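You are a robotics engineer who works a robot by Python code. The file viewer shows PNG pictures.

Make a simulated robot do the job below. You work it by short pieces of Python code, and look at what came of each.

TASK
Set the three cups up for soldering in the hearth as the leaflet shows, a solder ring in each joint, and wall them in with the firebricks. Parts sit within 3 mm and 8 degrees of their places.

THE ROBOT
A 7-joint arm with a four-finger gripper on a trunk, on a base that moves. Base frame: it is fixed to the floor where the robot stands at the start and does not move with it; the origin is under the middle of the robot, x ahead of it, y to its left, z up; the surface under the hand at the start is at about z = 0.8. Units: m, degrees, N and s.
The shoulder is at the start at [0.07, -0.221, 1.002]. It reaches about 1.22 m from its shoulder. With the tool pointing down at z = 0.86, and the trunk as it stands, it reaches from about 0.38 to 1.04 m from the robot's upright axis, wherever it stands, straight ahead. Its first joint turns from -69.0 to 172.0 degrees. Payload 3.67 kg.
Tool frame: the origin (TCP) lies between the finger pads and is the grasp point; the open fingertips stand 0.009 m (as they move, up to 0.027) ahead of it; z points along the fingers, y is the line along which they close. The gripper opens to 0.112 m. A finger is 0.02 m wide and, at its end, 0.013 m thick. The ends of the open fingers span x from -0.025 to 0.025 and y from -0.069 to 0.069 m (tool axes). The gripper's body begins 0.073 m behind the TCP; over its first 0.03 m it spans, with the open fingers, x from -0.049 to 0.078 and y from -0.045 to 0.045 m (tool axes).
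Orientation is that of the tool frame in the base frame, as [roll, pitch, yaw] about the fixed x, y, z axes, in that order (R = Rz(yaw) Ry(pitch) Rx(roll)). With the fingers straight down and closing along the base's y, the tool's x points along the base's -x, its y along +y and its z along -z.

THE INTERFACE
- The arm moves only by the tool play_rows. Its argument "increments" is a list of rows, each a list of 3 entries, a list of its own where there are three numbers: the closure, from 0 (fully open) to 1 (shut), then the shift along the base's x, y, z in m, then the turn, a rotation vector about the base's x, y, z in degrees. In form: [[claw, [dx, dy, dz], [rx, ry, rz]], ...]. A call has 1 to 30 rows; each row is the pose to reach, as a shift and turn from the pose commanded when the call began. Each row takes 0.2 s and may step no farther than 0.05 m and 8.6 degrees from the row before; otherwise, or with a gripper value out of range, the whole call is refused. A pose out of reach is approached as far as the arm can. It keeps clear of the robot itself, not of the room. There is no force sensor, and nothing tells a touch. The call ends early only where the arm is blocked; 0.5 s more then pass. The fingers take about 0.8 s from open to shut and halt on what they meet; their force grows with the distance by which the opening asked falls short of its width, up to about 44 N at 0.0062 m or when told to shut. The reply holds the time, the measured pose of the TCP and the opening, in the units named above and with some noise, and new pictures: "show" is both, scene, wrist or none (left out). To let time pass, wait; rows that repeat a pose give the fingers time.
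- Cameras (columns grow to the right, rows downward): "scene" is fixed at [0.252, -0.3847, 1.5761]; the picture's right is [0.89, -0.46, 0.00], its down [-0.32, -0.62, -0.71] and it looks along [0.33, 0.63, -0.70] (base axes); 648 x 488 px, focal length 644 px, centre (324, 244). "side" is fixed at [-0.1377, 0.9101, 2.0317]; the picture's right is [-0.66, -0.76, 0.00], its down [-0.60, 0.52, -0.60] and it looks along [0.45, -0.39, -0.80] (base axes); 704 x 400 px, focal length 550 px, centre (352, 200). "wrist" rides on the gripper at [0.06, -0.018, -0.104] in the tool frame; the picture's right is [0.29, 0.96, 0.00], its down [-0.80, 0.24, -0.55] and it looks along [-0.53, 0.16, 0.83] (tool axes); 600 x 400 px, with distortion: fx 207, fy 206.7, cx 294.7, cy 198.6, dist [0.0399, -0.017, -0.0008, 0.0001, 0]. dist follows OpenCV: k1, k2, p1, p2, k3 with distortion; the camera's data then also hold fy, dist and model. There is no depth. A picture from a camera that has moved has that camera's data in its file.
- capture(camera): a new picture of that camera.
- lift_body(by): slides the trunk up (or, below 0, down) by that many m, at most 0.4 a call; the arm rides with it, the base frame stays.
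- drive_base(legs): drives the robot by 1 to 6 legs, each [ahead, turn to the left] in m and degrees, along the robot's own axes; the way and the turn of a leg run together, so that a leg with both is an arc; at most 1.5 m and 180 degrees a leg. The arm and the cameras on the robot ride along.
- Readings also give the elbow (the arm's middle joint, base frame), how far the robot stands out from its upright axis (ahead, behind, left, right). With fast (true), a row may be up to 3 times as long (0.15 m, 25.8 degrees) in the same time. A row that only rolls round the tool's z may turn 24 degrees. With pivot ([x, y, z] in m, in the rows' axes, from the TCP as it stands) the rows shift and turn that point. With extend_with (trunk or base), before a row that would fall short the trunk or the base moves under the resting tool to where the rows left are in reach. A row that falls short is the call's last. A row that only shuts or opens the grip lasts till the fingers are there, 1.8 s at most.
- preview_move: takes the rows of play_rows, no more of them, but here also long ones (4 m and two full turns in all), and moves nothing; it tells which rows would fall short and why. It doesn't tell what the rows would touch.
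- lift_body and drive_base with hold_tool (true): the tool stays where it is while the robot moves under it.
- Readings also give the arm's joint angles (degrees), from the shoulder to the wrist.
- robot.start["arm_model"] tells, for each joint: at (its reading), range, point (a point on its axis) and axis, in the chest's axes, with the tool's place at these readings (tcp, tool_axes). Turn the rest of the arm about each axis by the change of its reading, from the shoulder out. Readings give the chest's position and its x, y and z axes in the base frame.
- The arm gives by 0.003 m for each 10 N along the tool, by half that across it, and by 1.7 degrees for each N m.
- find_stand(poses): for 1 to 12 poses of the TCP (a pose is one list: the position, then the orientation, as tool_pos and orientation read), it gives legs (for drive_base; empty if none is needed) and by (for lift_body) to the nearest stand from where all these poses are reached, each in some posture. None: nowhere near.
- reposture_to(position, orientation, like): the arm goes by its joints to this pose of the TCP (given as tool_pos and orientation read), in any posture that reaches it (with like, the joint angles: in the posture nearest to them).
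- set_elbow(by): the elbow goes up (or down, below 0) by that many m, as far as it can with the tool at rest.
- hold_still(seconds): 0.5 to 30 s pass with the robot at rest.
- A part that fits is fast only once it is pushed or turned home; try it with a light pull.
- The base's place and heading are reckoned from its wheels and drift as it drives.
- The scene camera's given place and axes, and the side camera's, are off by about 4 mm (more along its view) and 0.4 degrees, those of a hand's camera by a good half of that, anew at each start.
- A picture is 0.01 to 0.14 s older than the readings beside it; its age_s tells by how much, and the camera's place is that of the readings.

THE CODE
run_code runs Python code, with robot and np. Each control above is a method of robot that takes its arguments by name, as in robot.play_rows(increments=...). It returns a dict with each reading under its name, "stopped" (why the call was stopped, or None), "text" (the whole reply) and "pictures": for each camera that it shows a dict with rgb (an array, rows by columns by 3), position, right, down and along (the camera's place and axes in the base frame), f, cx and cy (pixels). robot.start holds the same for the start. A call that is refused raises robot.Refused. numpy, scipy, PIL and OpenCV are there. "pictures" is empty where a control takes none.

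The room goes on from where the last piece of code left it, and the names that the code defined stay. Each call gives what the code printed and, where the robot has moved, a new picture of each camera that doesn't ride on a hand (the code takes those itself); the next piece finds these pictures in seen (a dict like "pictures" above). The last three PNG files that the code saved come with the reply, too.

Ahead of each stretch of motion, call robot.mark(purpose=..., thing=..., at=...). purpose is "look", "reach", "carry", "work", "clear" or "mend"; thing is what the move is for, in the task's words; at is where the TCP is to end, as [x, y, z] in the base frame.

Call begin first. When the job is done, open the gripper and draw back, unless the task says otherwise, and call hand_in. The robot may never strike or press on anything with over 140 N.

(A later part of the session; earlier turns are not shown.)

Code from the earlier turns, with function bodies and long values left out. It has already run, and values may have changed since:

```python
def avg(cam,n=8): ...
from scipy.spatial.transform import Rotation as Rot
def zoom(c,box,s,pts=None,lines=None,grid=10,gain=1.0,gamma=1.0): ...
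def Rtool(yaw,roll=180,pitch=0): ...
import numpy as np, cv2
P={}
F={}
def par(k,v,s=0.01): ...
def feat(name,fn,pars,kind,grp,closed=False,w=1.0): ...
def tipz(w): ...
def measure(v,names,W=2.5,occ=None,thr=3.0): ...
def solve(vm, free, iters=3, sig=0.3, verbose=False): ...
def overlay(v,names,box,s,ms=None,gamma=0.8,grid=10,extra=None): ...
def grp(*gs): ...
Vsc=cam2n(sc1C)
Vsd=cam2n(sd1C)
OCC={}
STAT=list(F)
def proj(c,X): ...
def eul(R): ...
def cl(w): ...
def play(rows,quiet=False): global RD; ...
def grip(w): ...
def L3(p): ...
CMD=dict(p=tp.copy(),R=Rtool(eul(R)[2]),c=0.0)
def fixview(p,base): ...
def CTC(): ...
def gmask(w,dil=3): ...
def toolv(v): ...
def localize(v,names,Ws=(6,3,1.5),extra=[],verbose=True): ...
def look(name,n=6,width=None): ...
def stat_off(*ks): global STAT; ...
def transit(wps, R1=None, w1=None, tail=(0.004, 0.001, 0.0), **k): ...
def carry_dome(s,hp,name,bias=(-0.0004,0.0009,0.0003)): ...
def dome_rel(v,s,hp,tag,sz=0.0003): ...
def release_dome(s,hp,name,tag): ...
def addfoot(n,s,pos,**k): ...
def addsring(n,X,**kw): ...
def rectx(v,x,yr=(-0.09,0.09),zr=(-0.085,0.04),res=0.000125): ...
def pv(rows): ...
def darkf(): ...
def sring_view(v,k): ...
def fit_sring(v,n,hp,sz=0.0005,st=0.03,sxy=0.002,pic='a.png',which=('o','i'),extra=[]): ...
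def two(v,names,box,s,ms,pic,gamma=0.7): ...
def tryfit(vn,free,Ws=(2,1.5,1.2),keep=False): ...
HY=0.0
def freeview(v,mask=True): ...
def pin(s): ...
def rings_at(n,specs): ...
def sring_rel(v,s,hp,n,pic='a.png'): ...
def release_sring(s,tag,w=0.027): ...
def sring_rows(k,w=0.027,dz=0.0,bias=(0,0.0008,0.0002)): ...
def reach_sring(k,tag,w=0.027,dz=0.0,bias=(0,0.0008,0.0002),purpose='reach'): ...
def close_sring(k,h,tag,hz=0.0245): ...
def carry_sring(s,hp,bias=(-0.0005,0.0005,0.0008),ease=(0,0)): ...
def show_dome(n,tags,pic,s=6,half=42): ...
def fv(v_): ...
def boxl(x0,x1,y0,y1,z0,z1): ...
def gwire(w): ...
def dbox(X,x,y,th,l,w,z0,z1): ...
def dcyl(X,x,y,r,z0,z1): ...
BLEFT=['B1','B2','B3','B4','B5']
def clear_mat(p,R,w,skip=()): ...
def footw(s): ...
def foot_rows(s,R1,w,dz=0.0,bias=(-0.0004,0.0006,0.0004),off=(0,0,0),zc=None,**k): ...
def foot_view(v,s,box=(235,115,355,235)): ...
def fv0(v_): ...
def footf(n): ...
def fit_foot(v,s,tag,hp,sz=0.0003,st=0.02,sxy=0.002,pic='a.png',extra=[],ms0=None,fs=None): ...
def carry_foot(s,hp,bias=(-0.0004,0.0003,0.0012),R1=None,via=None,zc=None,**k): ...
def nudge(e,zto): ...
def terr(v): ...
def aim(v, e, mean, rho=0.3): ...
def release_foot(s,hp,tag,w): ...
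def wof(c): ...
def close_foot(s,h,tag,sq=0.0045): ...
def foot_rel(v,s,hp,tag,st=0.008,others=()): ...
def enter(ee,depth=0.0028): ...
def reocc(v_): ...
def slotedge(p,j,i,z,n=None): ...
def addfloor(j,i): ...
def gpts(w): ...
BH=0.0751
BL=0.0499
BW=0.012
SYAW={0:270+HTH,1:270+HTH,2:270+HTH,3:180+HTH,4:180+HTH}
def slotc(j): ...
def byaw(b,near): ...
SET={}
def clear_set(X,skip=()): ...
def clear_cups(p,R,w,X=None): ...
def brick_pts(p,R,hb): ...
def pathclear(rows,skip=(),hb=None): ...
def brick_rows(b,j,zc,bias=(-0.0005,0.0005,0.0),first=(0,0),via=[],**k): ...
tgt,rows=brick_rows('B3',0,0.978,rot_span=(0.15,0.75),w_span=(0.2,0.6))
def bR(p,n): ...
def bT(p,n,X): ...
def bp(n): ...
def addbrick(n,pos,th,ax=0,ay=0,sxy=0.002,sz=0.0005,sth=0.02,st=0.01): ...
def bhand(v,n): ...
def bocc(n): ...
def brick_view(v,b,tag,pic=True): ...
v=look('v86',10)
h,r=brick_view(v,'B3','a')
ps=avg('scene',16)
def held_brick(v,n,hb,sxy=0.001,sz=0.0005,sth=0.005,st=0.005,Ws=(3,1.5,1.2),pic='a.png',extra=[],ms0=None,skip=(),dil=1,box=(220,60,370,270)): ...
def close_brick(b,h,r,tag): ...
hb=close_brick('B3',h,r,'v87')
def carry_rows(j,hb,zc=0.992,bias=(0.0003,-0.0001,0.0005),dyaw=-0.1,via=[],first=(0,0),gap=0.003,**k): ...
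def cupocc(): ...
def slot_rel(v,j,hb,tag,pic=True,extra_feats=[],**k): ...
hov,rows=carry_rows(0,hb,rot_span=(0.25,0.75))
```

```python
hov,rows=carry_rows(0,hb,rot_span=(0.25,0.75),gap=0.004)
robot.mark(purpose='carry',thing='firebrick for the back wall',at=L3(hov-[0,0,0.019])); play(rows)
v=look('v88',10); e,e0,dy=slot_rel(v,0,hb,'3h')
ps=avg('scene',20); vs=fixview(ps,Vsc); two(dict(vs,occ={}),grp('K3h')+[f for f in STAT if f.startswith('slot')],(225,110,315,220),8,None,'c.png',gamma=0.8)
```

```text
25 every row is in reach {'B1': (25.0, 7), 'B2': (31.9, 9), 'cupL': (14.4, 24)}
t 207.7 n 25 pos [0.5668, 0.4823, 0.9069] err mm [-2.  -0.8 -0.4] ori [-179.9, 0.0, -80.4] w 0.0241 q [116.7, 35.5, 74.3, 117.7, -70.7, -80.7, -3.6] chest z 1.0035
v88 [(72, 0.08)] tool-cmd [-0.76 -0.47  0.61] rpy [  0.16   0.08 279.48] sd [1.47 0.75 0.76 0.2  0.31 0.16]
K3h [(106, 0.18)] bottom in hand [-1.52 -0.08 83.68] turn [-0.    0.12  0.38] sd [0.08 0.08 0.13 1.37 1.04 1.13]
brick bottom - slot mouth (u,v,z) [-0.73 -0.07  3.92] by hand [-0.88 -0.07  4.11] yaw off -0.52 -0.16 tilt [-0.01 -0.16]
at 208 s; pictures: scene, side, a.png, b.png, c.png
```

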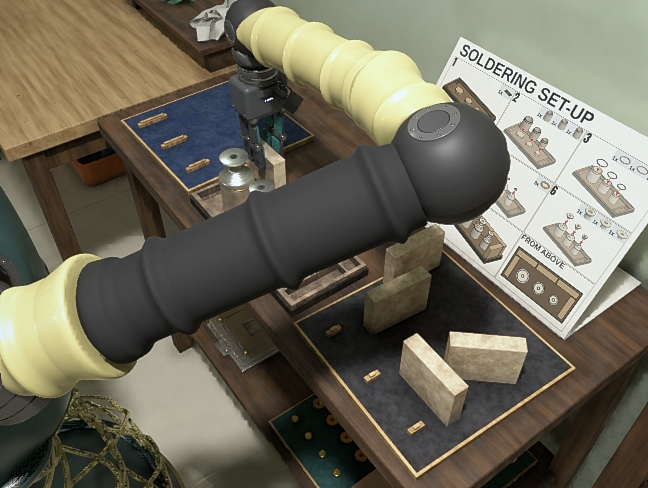

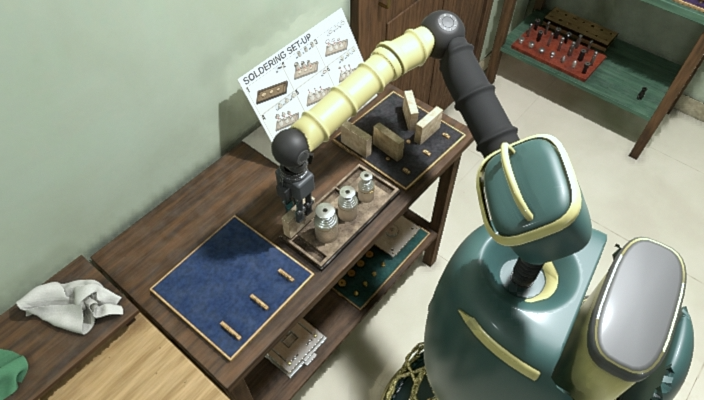

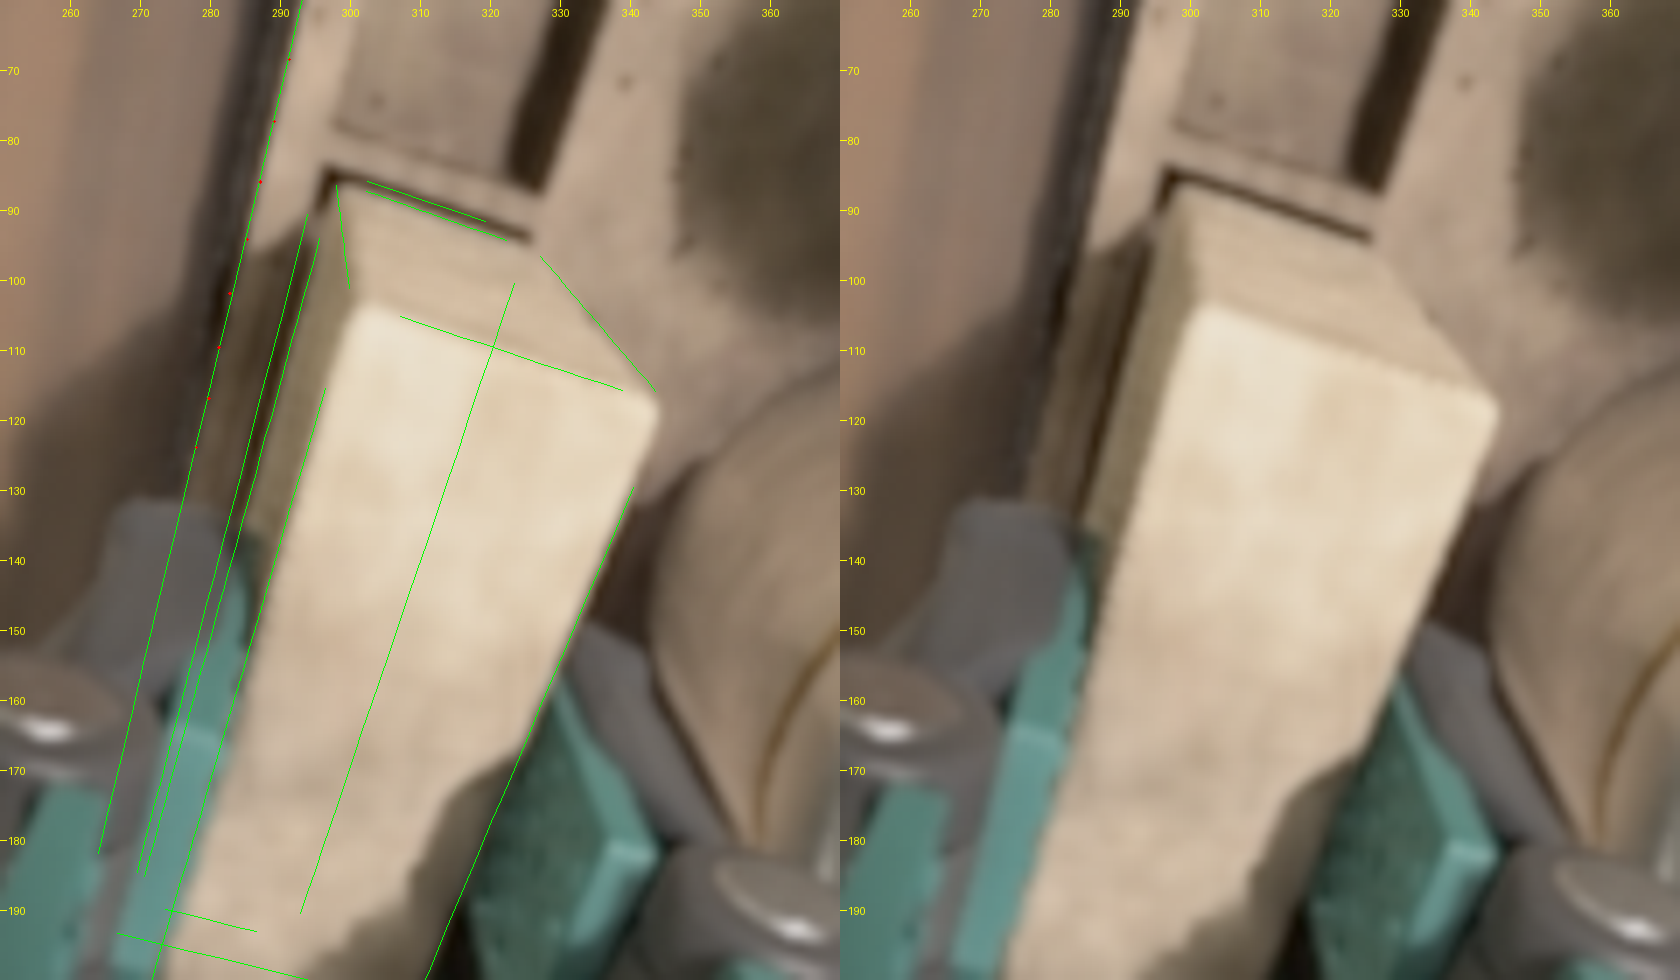

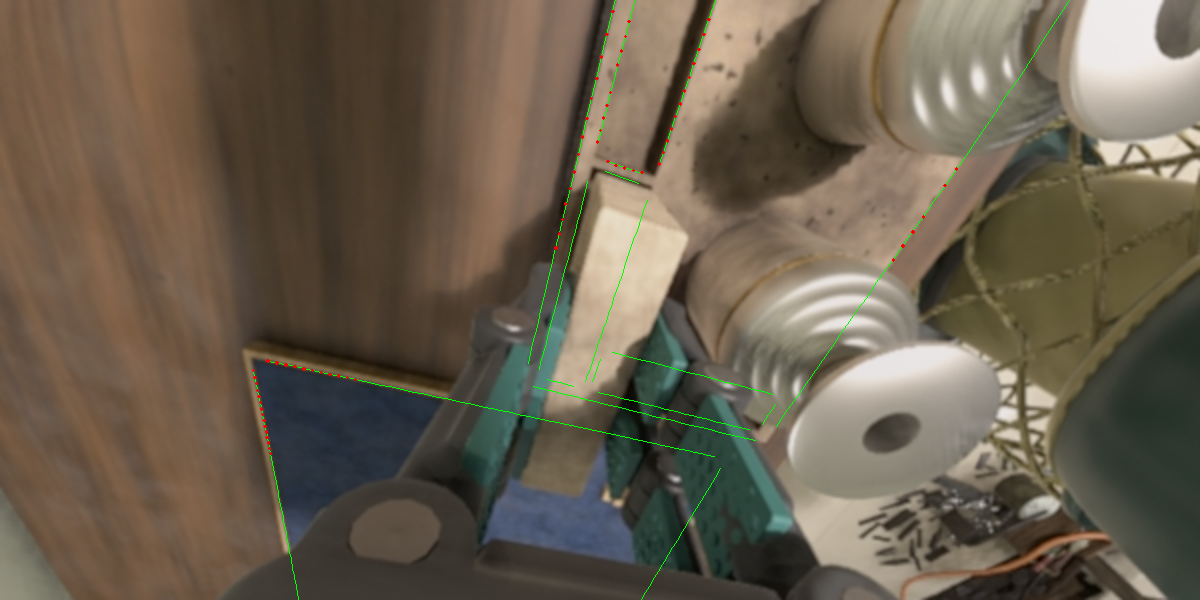

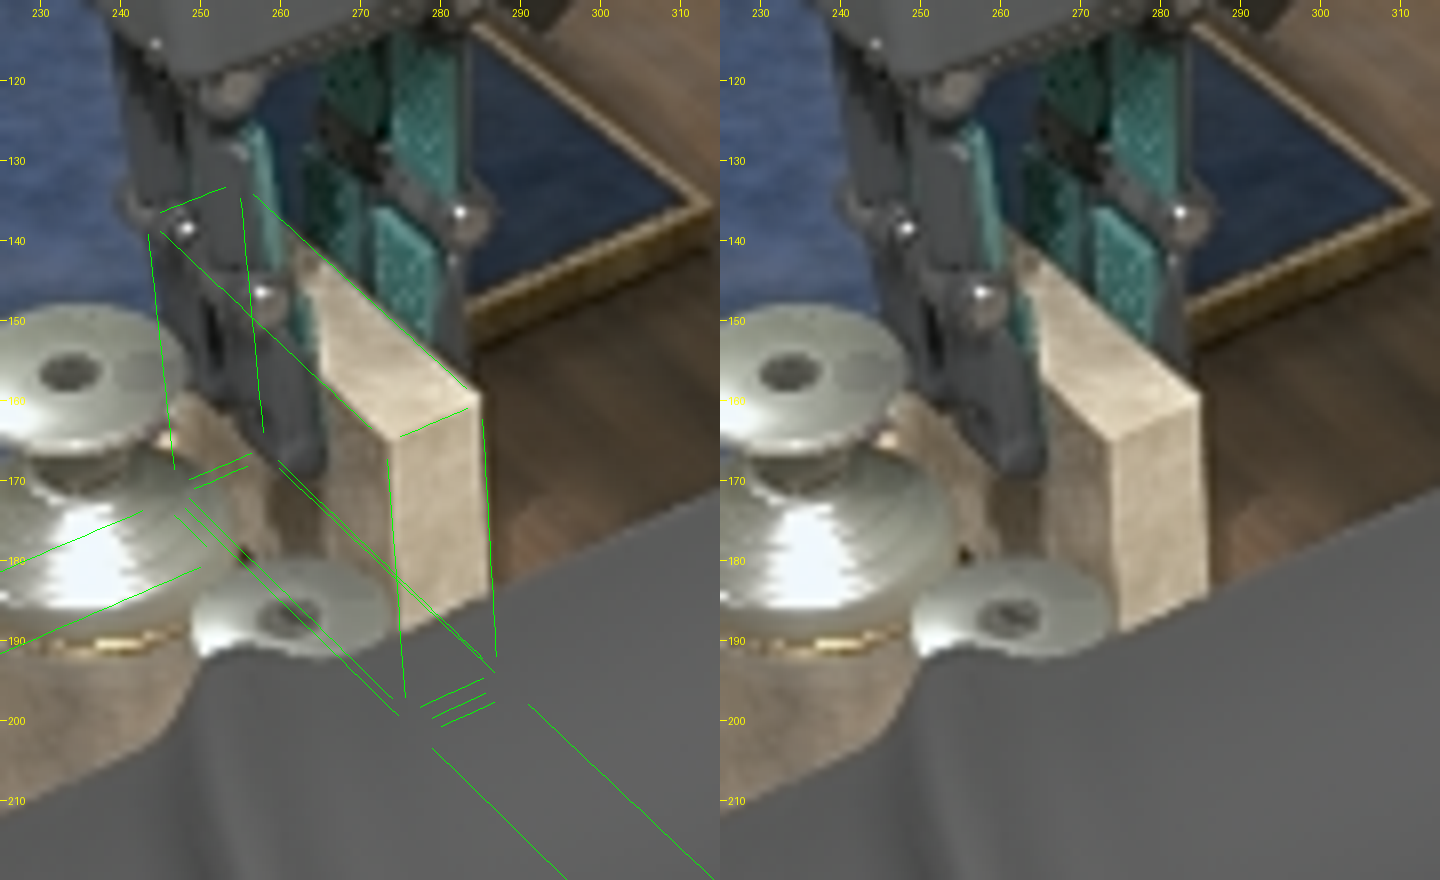

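```python
def enter_slot(ee,dyaw,depth=0.0035):
    p0=CMD['p'].copy(); R1=Rot.from_euler('z',dyaw,degrees=True)*CMD['R']; a=p0-[ee[0],ee[1],max(ee[2]-0.002,0)]; b=np.r_[a[:2],p0[2]-ee[2]-depth]
    play([(CMD['c'],a,R1),(CMD['c'],a+(b-a)*0.3,R1),(CMD['c'],a+(b-a)*0.65,R1),(CMD['c'],b,R1)])
hb=(np.array([-0.00152,0.0,0.0836]),np.array([-0.1,0.13,0.15]))
enter_slot(np.array([-0.0004,-0.0001,0.0038]),0.2)
v=look('v89',10); e,e0,dy=slot_rel(v,0,hb,'3j')
```

```text
t 208.8 n 4 pos [0.5691, 0.4832, 0.9002] err mm [-0.1  0.   0.2] ori [-179.8, 0.0, -80.0] w 0.0241 q [116.4, 35.4, 73.9, 117.7, -71.1, -80.3, -4.1] chest z 1.0035
v89 [(72, 0.08)] tool-cmd [-0.3  -0.32  1.61] rpy [  0.17   0.09 279.97] sd [1.47 0.72 0.73 0.19 0.3  0.16]
K3j [(105, 0.15)] bottom in hand [-1.72  0.11 83.86] turn [-0.13 -0.02  0.43] sd [0.08 0.08 0.13 1.37 1.04 1.12]
brick bottom - slot mouth (u,v,z) [-0.03  0.24 -2.57] by hand [ 0.08  0.04 -2.31] yaw off -0.07 0.21 tilt [ 0.11 -0.02]
at 209 s; pictures: scene, side, a.png, b.png
```

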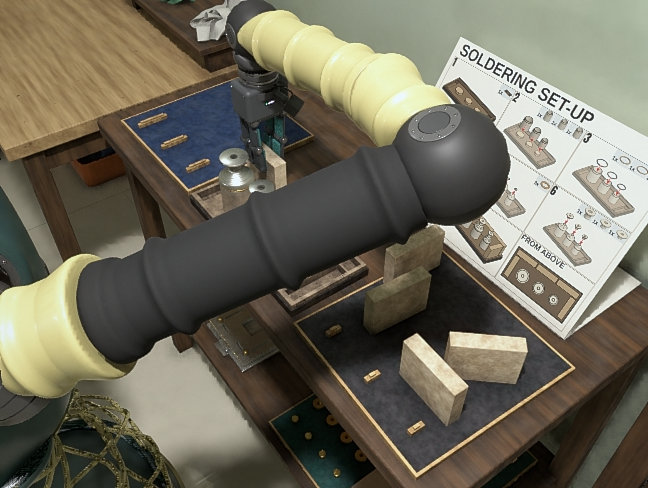

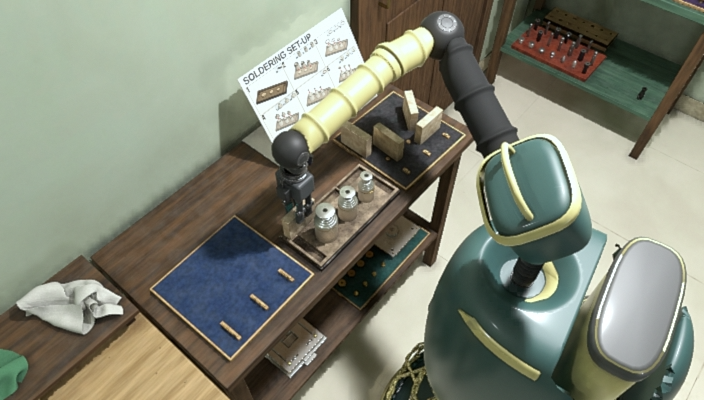

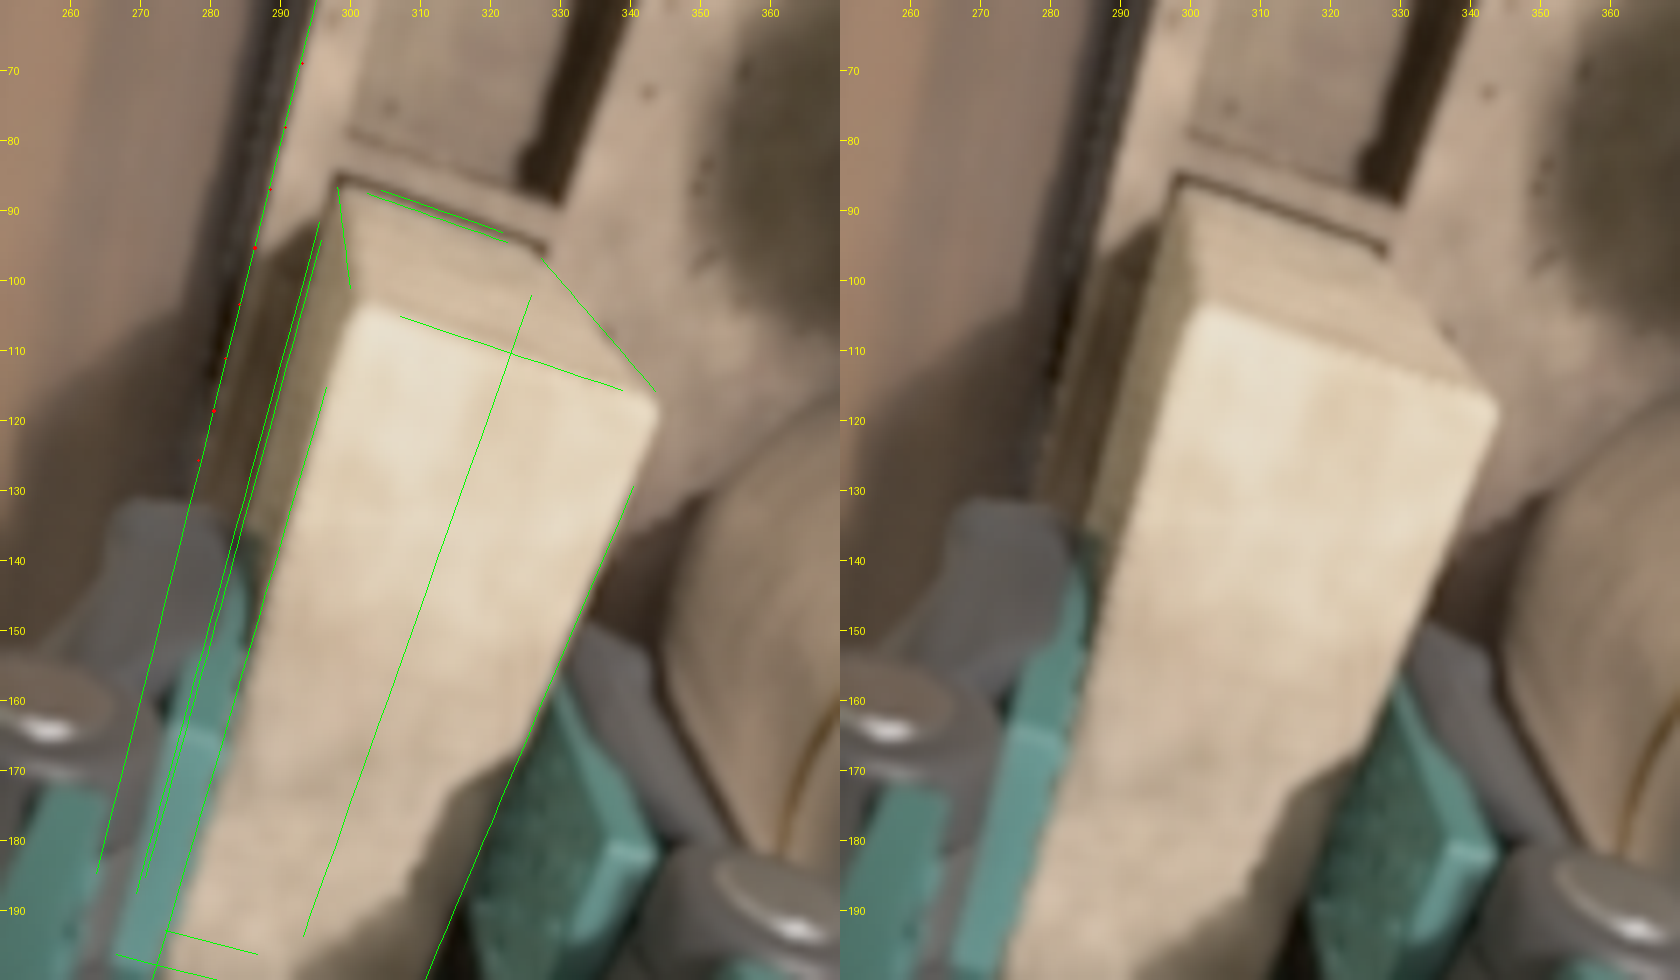

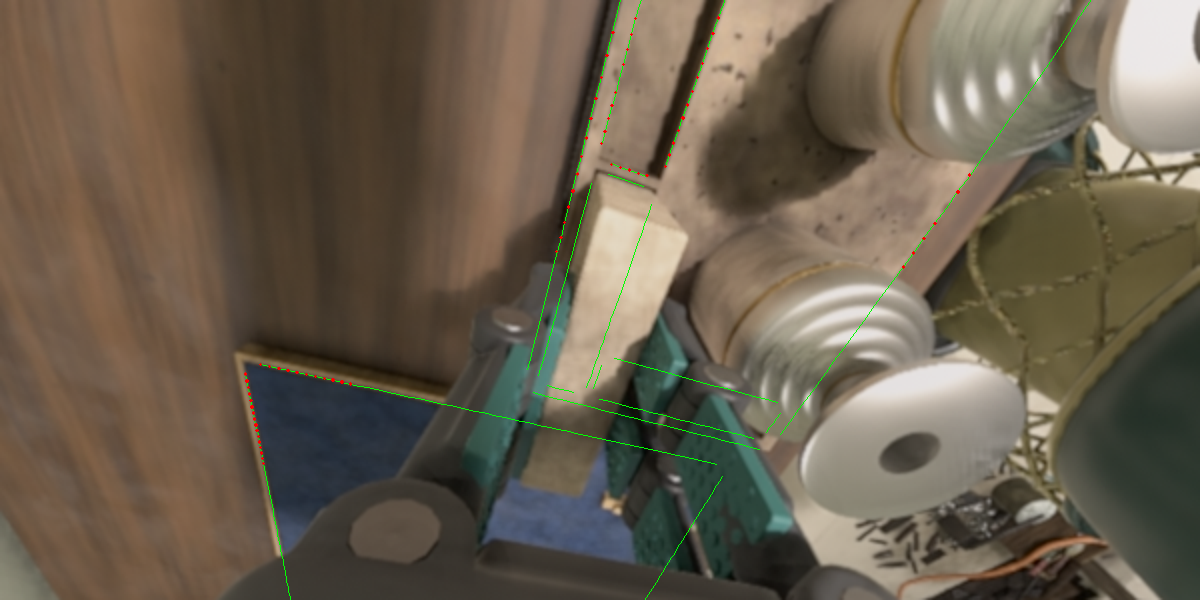

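```python
def seat_brick(v,e,j,hb,tag,n):
    d=e[2]-terr(v)[2]+P['h_sd']+0.0009; p0=CMD['p'].copy()
    play([(CMD['c'],p0-[0,0,d*f],CMD['R']) for f in (0.25,0.6,0.88,1.0)])
    v=look(tag,10); e,e0,dy=slot_rel(v,j,hb,n,skip=('bx+','by+','v+-','v++','v-+','v--')); return v,e,e0
def release_brick(j,b,hb,tag,w=0.033):
    robot.mark(purpose='clear',thing='firebrick',at=L3(CMD['p']+[0,0,0.05])); grip(w); v=look(tag,10)
    X=slotc(j)-[0,0,P['h_sd']]; th=np.radians(SYAW[j]); OCC['set%d'%j]=('box',X[0],X[1],th,BL+0.002,BW+0.002,0.805,0.881); v['occ']['set']=OCC['set%d'%j]
    ms=localize(v,STAT,(3,2,1.2)); n='S%d'%j; addbrick(n,X,th,sxy=0.001,sz=0.001,sth=0.01,st=0.02); vh=dict(v); vh['occ']={}; vh['mask']=gmask(v['width'],1)
    for W in (3,1.5,1.2):
        m2=measure(vh,[f for f in grp(n) if f.split('.')[1][0]=='t'],W,thr=2.0); sd,stats=solve([(vh,m2)],bp(n))
    top=bT(P,n,np.array([[0,0,BH]]))[0]; print(n,stats,'top - slot mouth',((top-slotc(j))*1000).round(2),'yaw off',round(np.degrees(P[n+'_th']-th),2),'tilt',np.degrees([P[n+'_ax'],P[n+'_ay']]).round(2))
    SET[j]=b; two(v,grp(n),(220,60,370,270),5,m2,'a.png'); return v
v,e,e0=seat_brick(v,(e+e0)/2,0,hb,'v90','3k')
if e0[2]<-0.0138: v=release_brick(0,'B3',hb,'v91')
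```

```text
t 209.8 n 4 pos [0.5686, 0.4825, 0.887] err mm [-0.6 -0.7 -0.9] ori [-179.8, -0.1, -80.0] w 0.0241 q [115.9, 35.3, 73.0, 118.2, -72.1, -79.3, -3.7] chest z 1.0035
v90 [(69, 0.08)] tool-cmd [-0.78 -0.23  1.55] rpy [  0.16   0.1  279.99] sd [1.46 0.69 0.7  0.17 0.28 0.14]
K3k [(46, 0.11)] bottom in hand [-2.05 -0.11 83.95] turn [ 0.06 -0.24  0.38] sd [0.35 0.27 0.21 1.46 3.08 4.51]
brick bottom - slot mouth (u,v,z) [ -0.28   0.76 -14.82] by hand [ -0.39   0.22 -14.47] yaw off -0.01 0.23 tilt [ 0.36 -0.15]
t 211.3 n 1 pos [0.5691, 0.4832, 0.8867] err mm [-0.1  0.  -1.2] ori [-179.8, 0.0, -80.0] w 0.0323 q [115.8, 35.3, 72.9, 118.2, -72.2, -79.2, -3.8] chest z 1.0035
v91 [(75, 0.09)] tool-cmd [-0.75 -0.35 -0.1 ] rpy [  0.17   0.08 280.01] sd [1.37 0.66 0.67 0.16 0.27 0.14]
S0 [(75, 0.16)] top - slot mouth [-0.99  0.21 58.03] yaw off -0.02 tilt [ 1.29 -1.26]
at 211 s; pictures: scene, side, b.png, a.png
```

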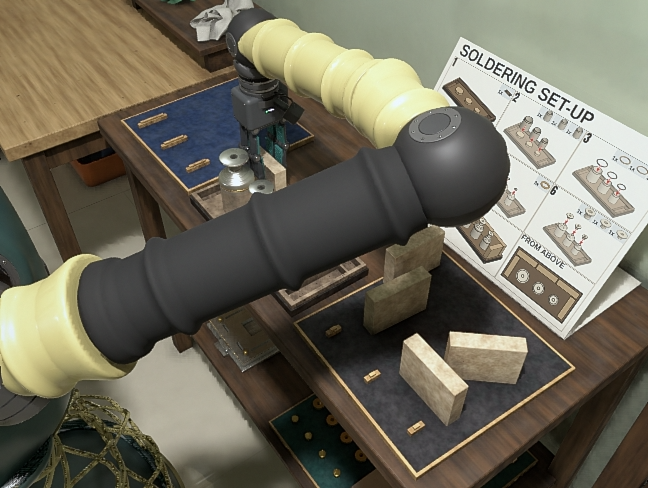

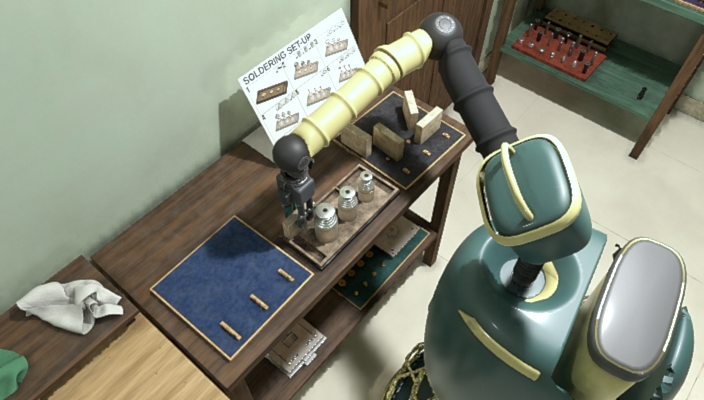

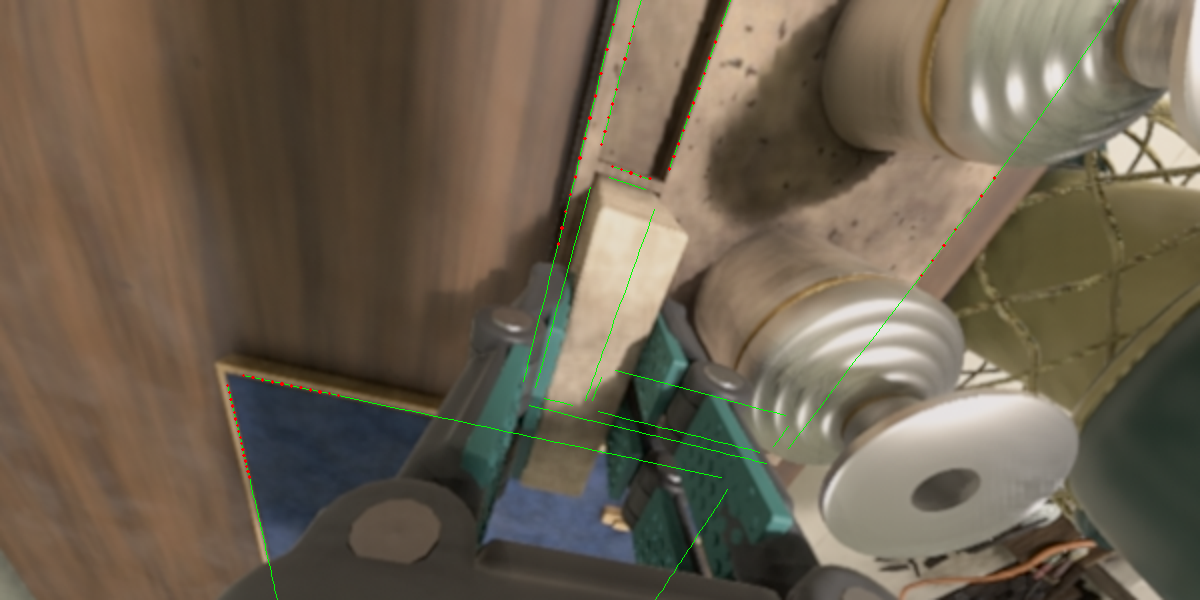

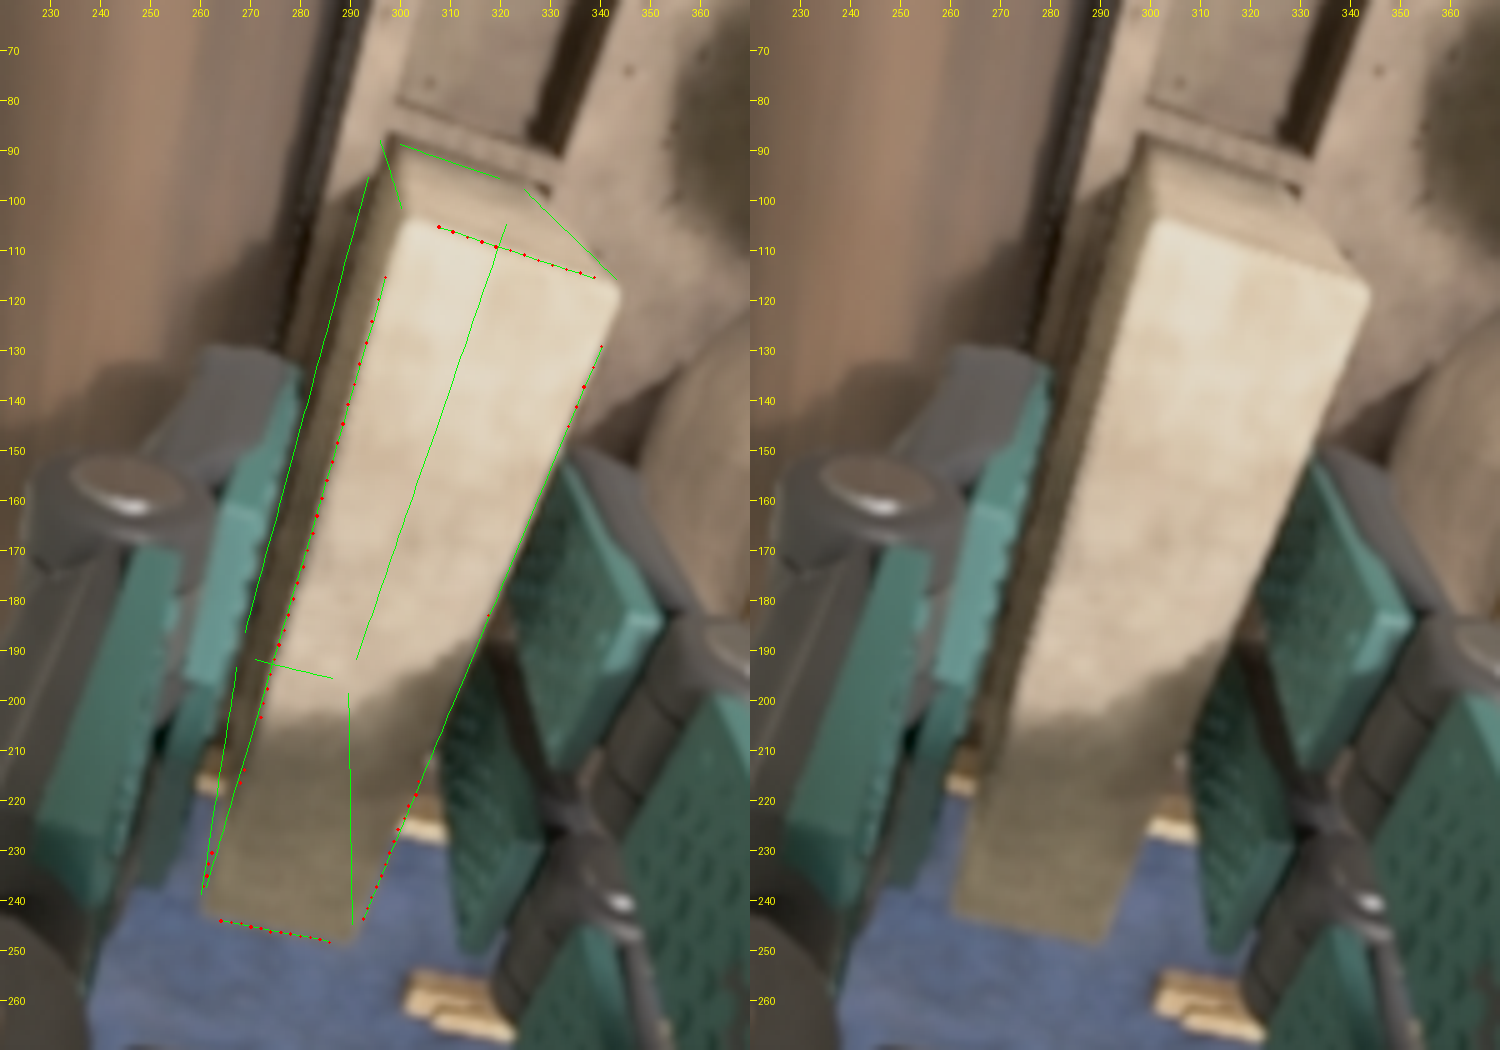

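```python
tgt,rows=brick_rows('B4',1,0.962,rot_span=(0.2,0.8),w_span=(0.25,0.6),bias=(-0.0007,0.0,0.0005))
for c_,p_,R_ in rows: print(round(wof(c_),4),p_.round(4),eul(R_.as_matrix()).round(1))
```

```text
24 every row is in reach {'B2': (39.7, 15), 'B4': (6.6, 20), 'B5': (28.6, 20), 'cupL': (10.6, 2), 'cupM': (26.3, 8), 'cupS': (30.9, 10), 'set0': (3.5, 0)}
0.033 [0.5692 0.4832 0.8907] [  0.    0.  279.7]
0.033 [0.5692 0.4832 0.8992] [  0.    0.  279.7]
0.033 [0.5692 0.4832 0.9134] [  0.    0.  279.7]
0.033 [0.5692 0.4832 0.9332] [  0.    0.  279.7]
0.033 [0.5705 0.4771 0.957 ] [  0.    0.  279.7]
0.033 [0.5768 0.4476 0.9611] [  0.    0.  279.7]
0.033 [0.5845 0.4116 0.9603] [  0.    0.  281.4]
0.0335 [0.5926 0.3733 0.9594] [  0.    0.  286.3]
0.0344 [0.6007 0.3351 0.9585] [  0.    0.  291.3]
0.0352 [0.6089 0.2969 0.9576] [  0.    0.  296.2]
0.0361 [0.617  0.2586 0.9566] [  0.    0.  301.2]
0.037 [0.6252 0.2204 0.9557] [  0.    0.  306.1]
0.0379 [0.6333 0.1821 0.9548] [  0.    0.  311.1]
0.038 [0.6415 0.1439 0.9539] [  0.   0. 316.]
0.038 [0.6496 0.1057 0.953 ] [  0.    0.  320.9]
0.038 [0.6578 0.0674 0.9521] [  0.    0.  325.9]
0.038 [0.6654 0.0314 0.9512] [  0.    0.  327.5]
0.038 [0.6719 0.001  0.9504] [  0.    0.  327.5]
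0.038 [ 0.676  -0.0182  0.9372] [  0.    0.  327.5]
0.038 [ 0.6763 -0.0195  0.9175] [  0.    0.  327.5]
0.038 [ 0.6763 -0.0195  0.9033] [  0.    0.  327.5]
0.038 [ 0.6763 -0.0195  0.8948] [  0.    0.  327.5]
0.038 [ 0.6763 -0.0195  0.892 ] [  0.    0.  327.5]
0.038 [ 0.6763 -0.0195  0.89  ] [  0.    0.  327.5]
at 211 s; pictures: scene, side
```

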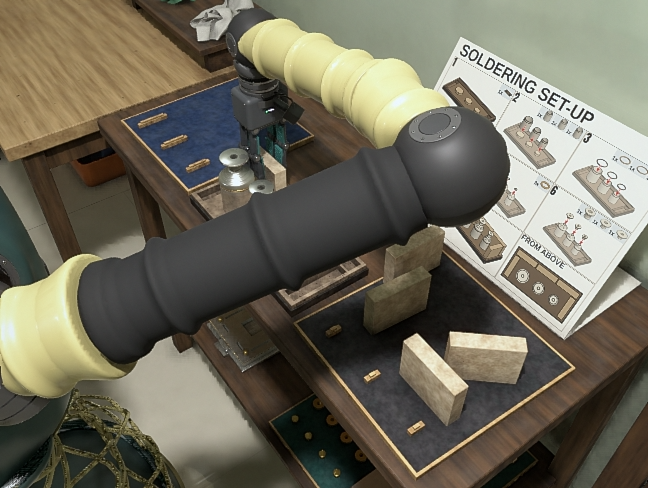

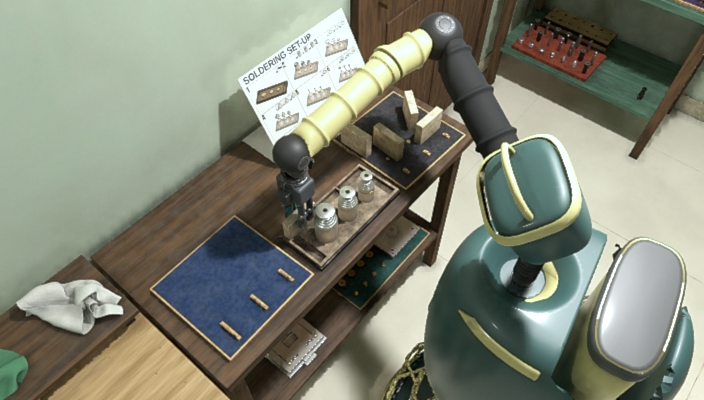

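```python
robot.mark(purpose='reach',thing='firebrick for the back wall',at=L3(tgt)); play(rows)
v=look('v92',10); h,r=brick_view(v,'B4','a')
ps=avg('scene',20); vs=fixview(ps,Vsc); psd=avg('side',20); vsd=fixview(psd,Vsd)
def fit_set(j,views,pic=None):
    n='S%d'%j; X=slotc(j)-[0,0,P['h_sd']]; th=np.radians(SYAW[j]); addbrick(n,X,th,sxy=0.002,sz=0.002,sth=0.02,st=0.03)
    fs=[f for f in grp(n) if f.split('.')[1][0] in 'tv']; occ={k:q for k,q in OCC.items() if k not in('set%d'%j,'hout')}
    for f in fs:
        if not F[f].get('cut'):
            o=F[f]['vis']; F[f]['vis']=lambda X,p,c,o=o:o(X,p,c)&(X[:,2]>0.824); F[f]['cut']=True
    for W in (2.5,1.5,1.2):
        vm=[(dict(v_,occ=occ),None) for v_ in views]; vm=[(v_,measure(v_,fs,W)) for v_,_ in vm]; sd,stats=solve(vm,bp(n))
    th0=P['h_th']; M=np.array([[np.cos(th0),np.sin(th0),0],[-np.sin(th0),np.cos(th0),0],[0,0,1]]); mid=bT(P,n,np.array([[0,0,BH/2]]))[0]
    print(n,stats,'middle - its place (u,v,z) mm',(M@(mid-X-[0,0,BH/2])*1000).round(2),'yaw',round(np.degrees(P[n+'_th']-th),2),'tilt',np.degrees([P[n+'_ax'],P[n+'_ay']]).round(2))
    return vm
vm=fit_set(0,[vs,vsd]); two(vs,grp('S0'),(205,125,325,245),7,vm[0][1],'c.png',gamma=0.8)
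```

```text
t 217.0 n 24 pos [0.6778, -0.0197, 0.8908] err mm [ 1.5 -0.2  0.8] ori [179.8, 0.0, -32.2] w 0.0376 q [123.0, 87.8, 69.4, 115.7, -83.5, -100.8, -101.3] chest z 0.9998
v92 [(225, 0.12)] tool-cmd [-0.    0.29 -0.2 ] rpy [ -0.14   0.13 327.69] sd [0.58 0.44 0.27 0.11 0.13 0.08]
K4a [(183, 0.2)] bottom in hand [-0.32  0.19 81.87] turn [0.22 0.23 0.03] map shift [0.07 0.23 0.13]
S0 [(125, 0.08), (134, 0.11)] middle - its place (u,v,z) mm [-1.17 -0.01  0.08] yaw 0.4 tilt [0.12 0.5 ]
at 217 s; pictures: scene, side, a.png, b.png, c.png
```

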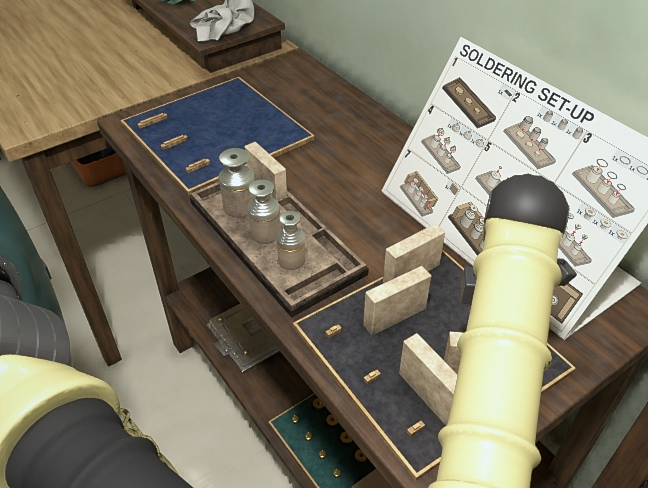

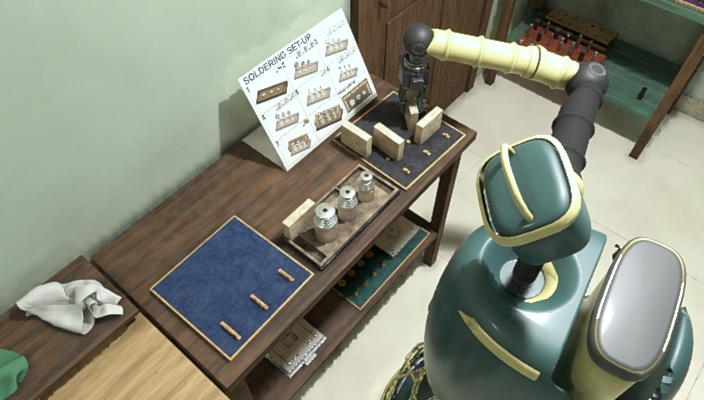

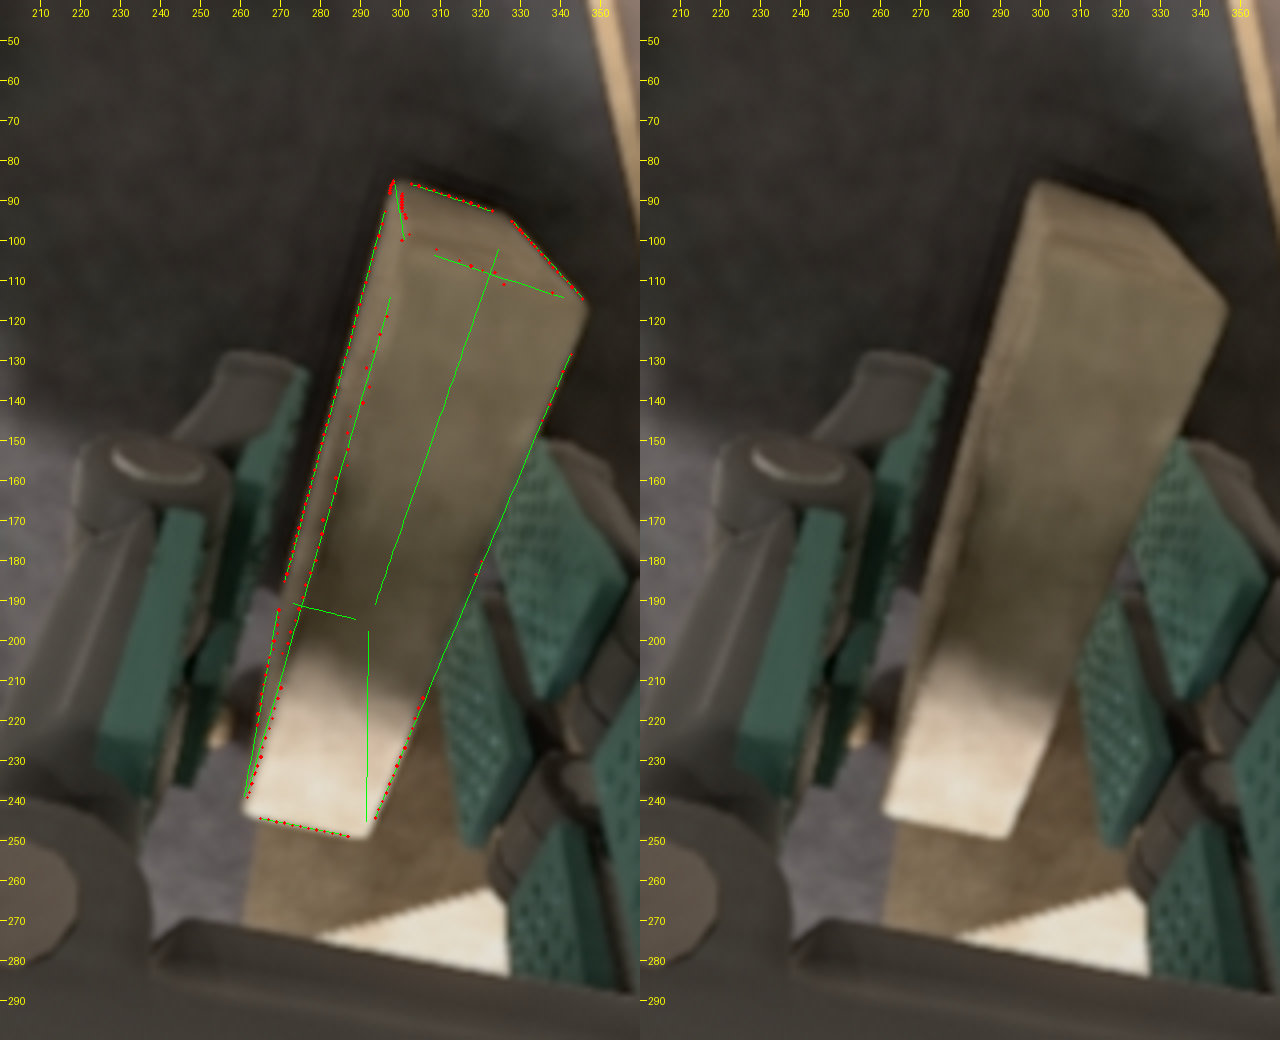

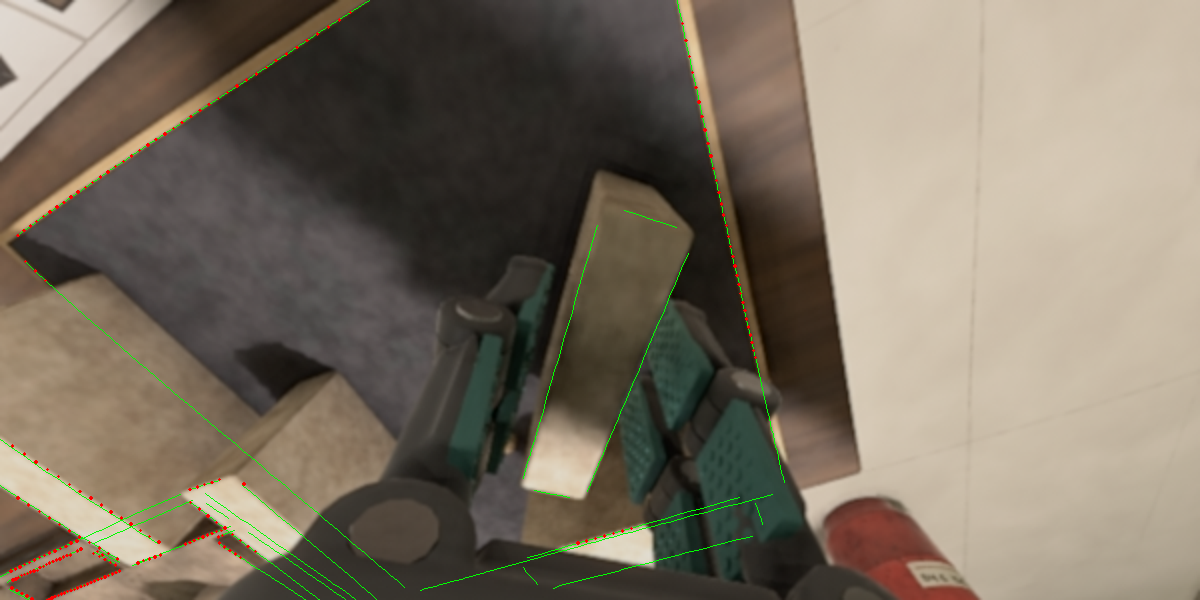

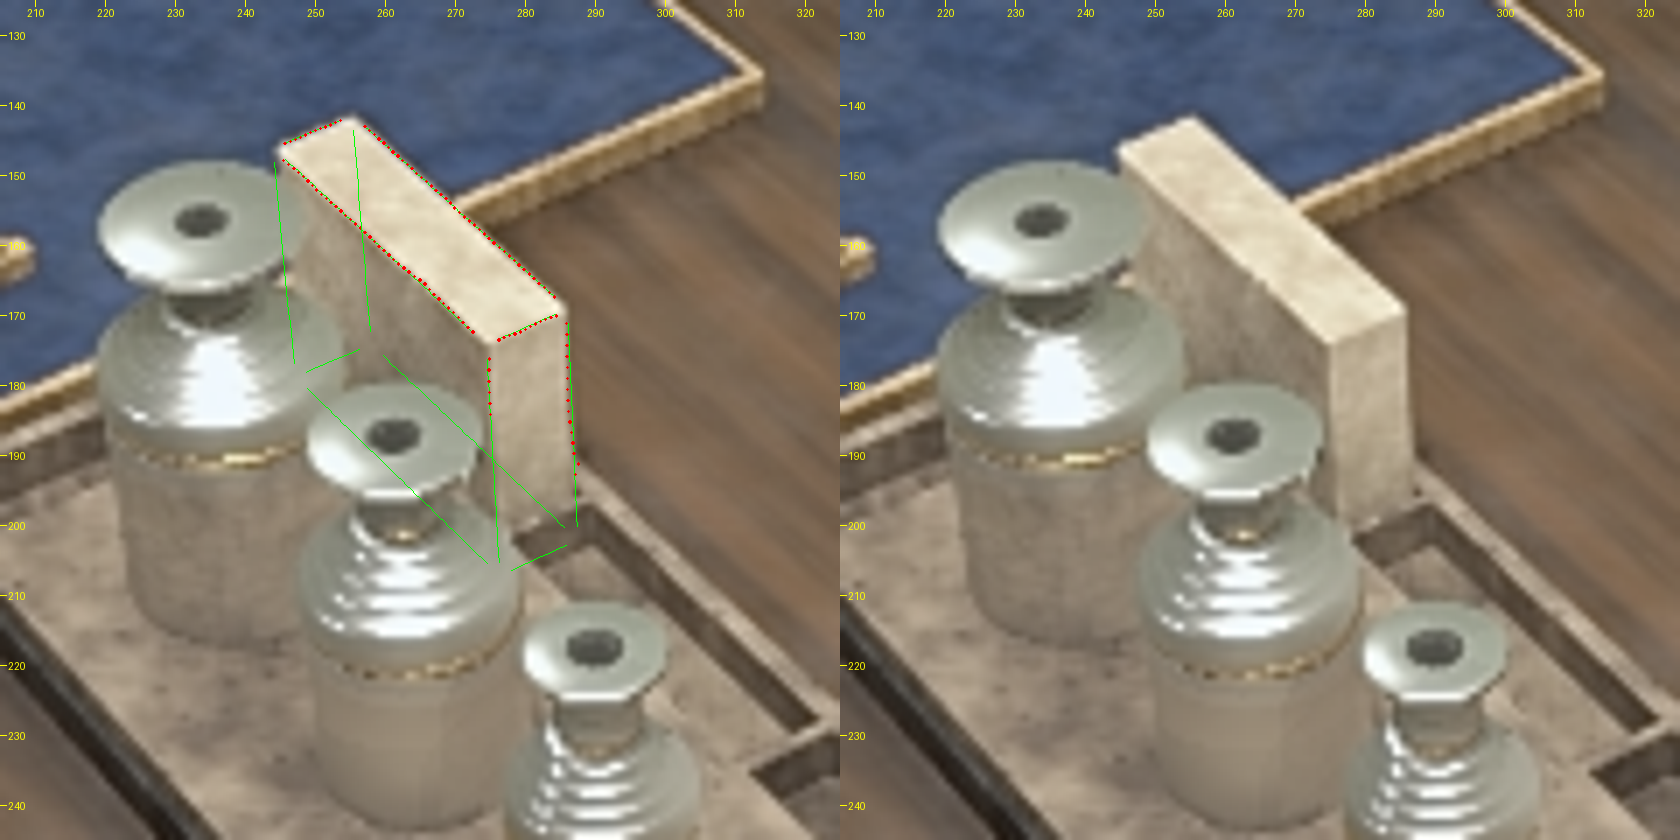

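```python
hb=close_brick('B4',h,r,'v93')
hb=(hb[0],np.array([hb[1][0],hb[1][1],0.2]))
hov,rows=carry_rows(1,hb,rot_span=(0.22,0.72),gap=0.004,bias=(-0.0003,-0.0002,0.0008))
for c_,p_,R_ in rows: print(p_.round(4),eul(R_.as_matrix()).round(1))
```

```text
t 218.2 n 1 pos [0.6777, -0.0197, 0.8912] err mm [ 1.4 -0.2  1.2] ori [179.7, 0.1, -32.2] w 0.0238 q [123.0, 87.7, 69.4, 115.7, -83.5, -100.9, -101.2] chest z 0.9998
v93 [(222, 0.11)] tool-cmd [-0.36  0.33  0.5 ] rpy [ -0.32   0.16 327.63] sd [0.59 0.45 0.28 0.12 0.13 0.08]
K4g [(93, 0.13)] bottom in hand [ 0.39 -0.35 82.48] turn [ 0.31  0.36 -0.02] sd [0.08 0.08 0.12 1.49 1.31 1.36]
23 every row is in reach {'B1': (26.0, 10), 'B2': (26.0, 7), 'B5': (23.2, 0), 'cupL': (37.7, 16), 'cupM': (19.4, 22), 'set0': (4.2, 16)}
[ 0.6763 -0.0195  0.8931] [  0.    0.  327.5]
[ 0.6763 -0.0195  0.9025] [  0.    0.  327.5]
[ 0.6763 -0.0195  0.9181] [  0.    0.  327.5]
[ 0.6763 -0.0195  0.9399] [  0.    0.  327.5]
[ 0.6763 -0.0195  0.968 ] [  0.    0.  327.5]
[ 0.6722 -0.0012  0.9918] [  0.    0.  327.5]
[0.6636 0.0369 0.992 ] [  0.    0.  323.5]
[0.655  0.0753 0.992 ] [  0.   0. 317.]
[0.6464 0.1137 0.992 ] [  0.    0.  310.5]
[0.6377 0.1521 0.992 ] [  0.   0. 304.]
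[0.6291 0.1904 0.992 ] [  0.    0.  297.5]
[0.6205 0.2288 0.992 ] [  0.   0. 291.]
[0.6119 0.2672 0.992 ] [  0.    0.  284.5]
[0.6032 0.3056 0.992 ] [  0.    0.  279.7]
[0.5947 0.3437 0.992 ] [  0.    0.  279.7]
[0.5874 0.376  0.9866] [  0.    0.  279.7]
[0.5862 0.3815 0.96  ] [  0.    0.  279.7]
[0.5862 0.3815 0.9381] [  0.    0.  279.7]
[0.5862 0.3815 0.9225] [  0.    0.  279.7]
[0.5862 0.3815 0.9131] [  0.    0.  279.7]
[0.5862 0.3815 0.91  ] [  0.    0.  279.7]
[0.5862 0.3815 0.907 ] [  0.    0.  279.7]
[0.5862 0.3815 0.906 ] [  0.    0.  279.7]
at 218 s; pictures: scene, side, a.png
```

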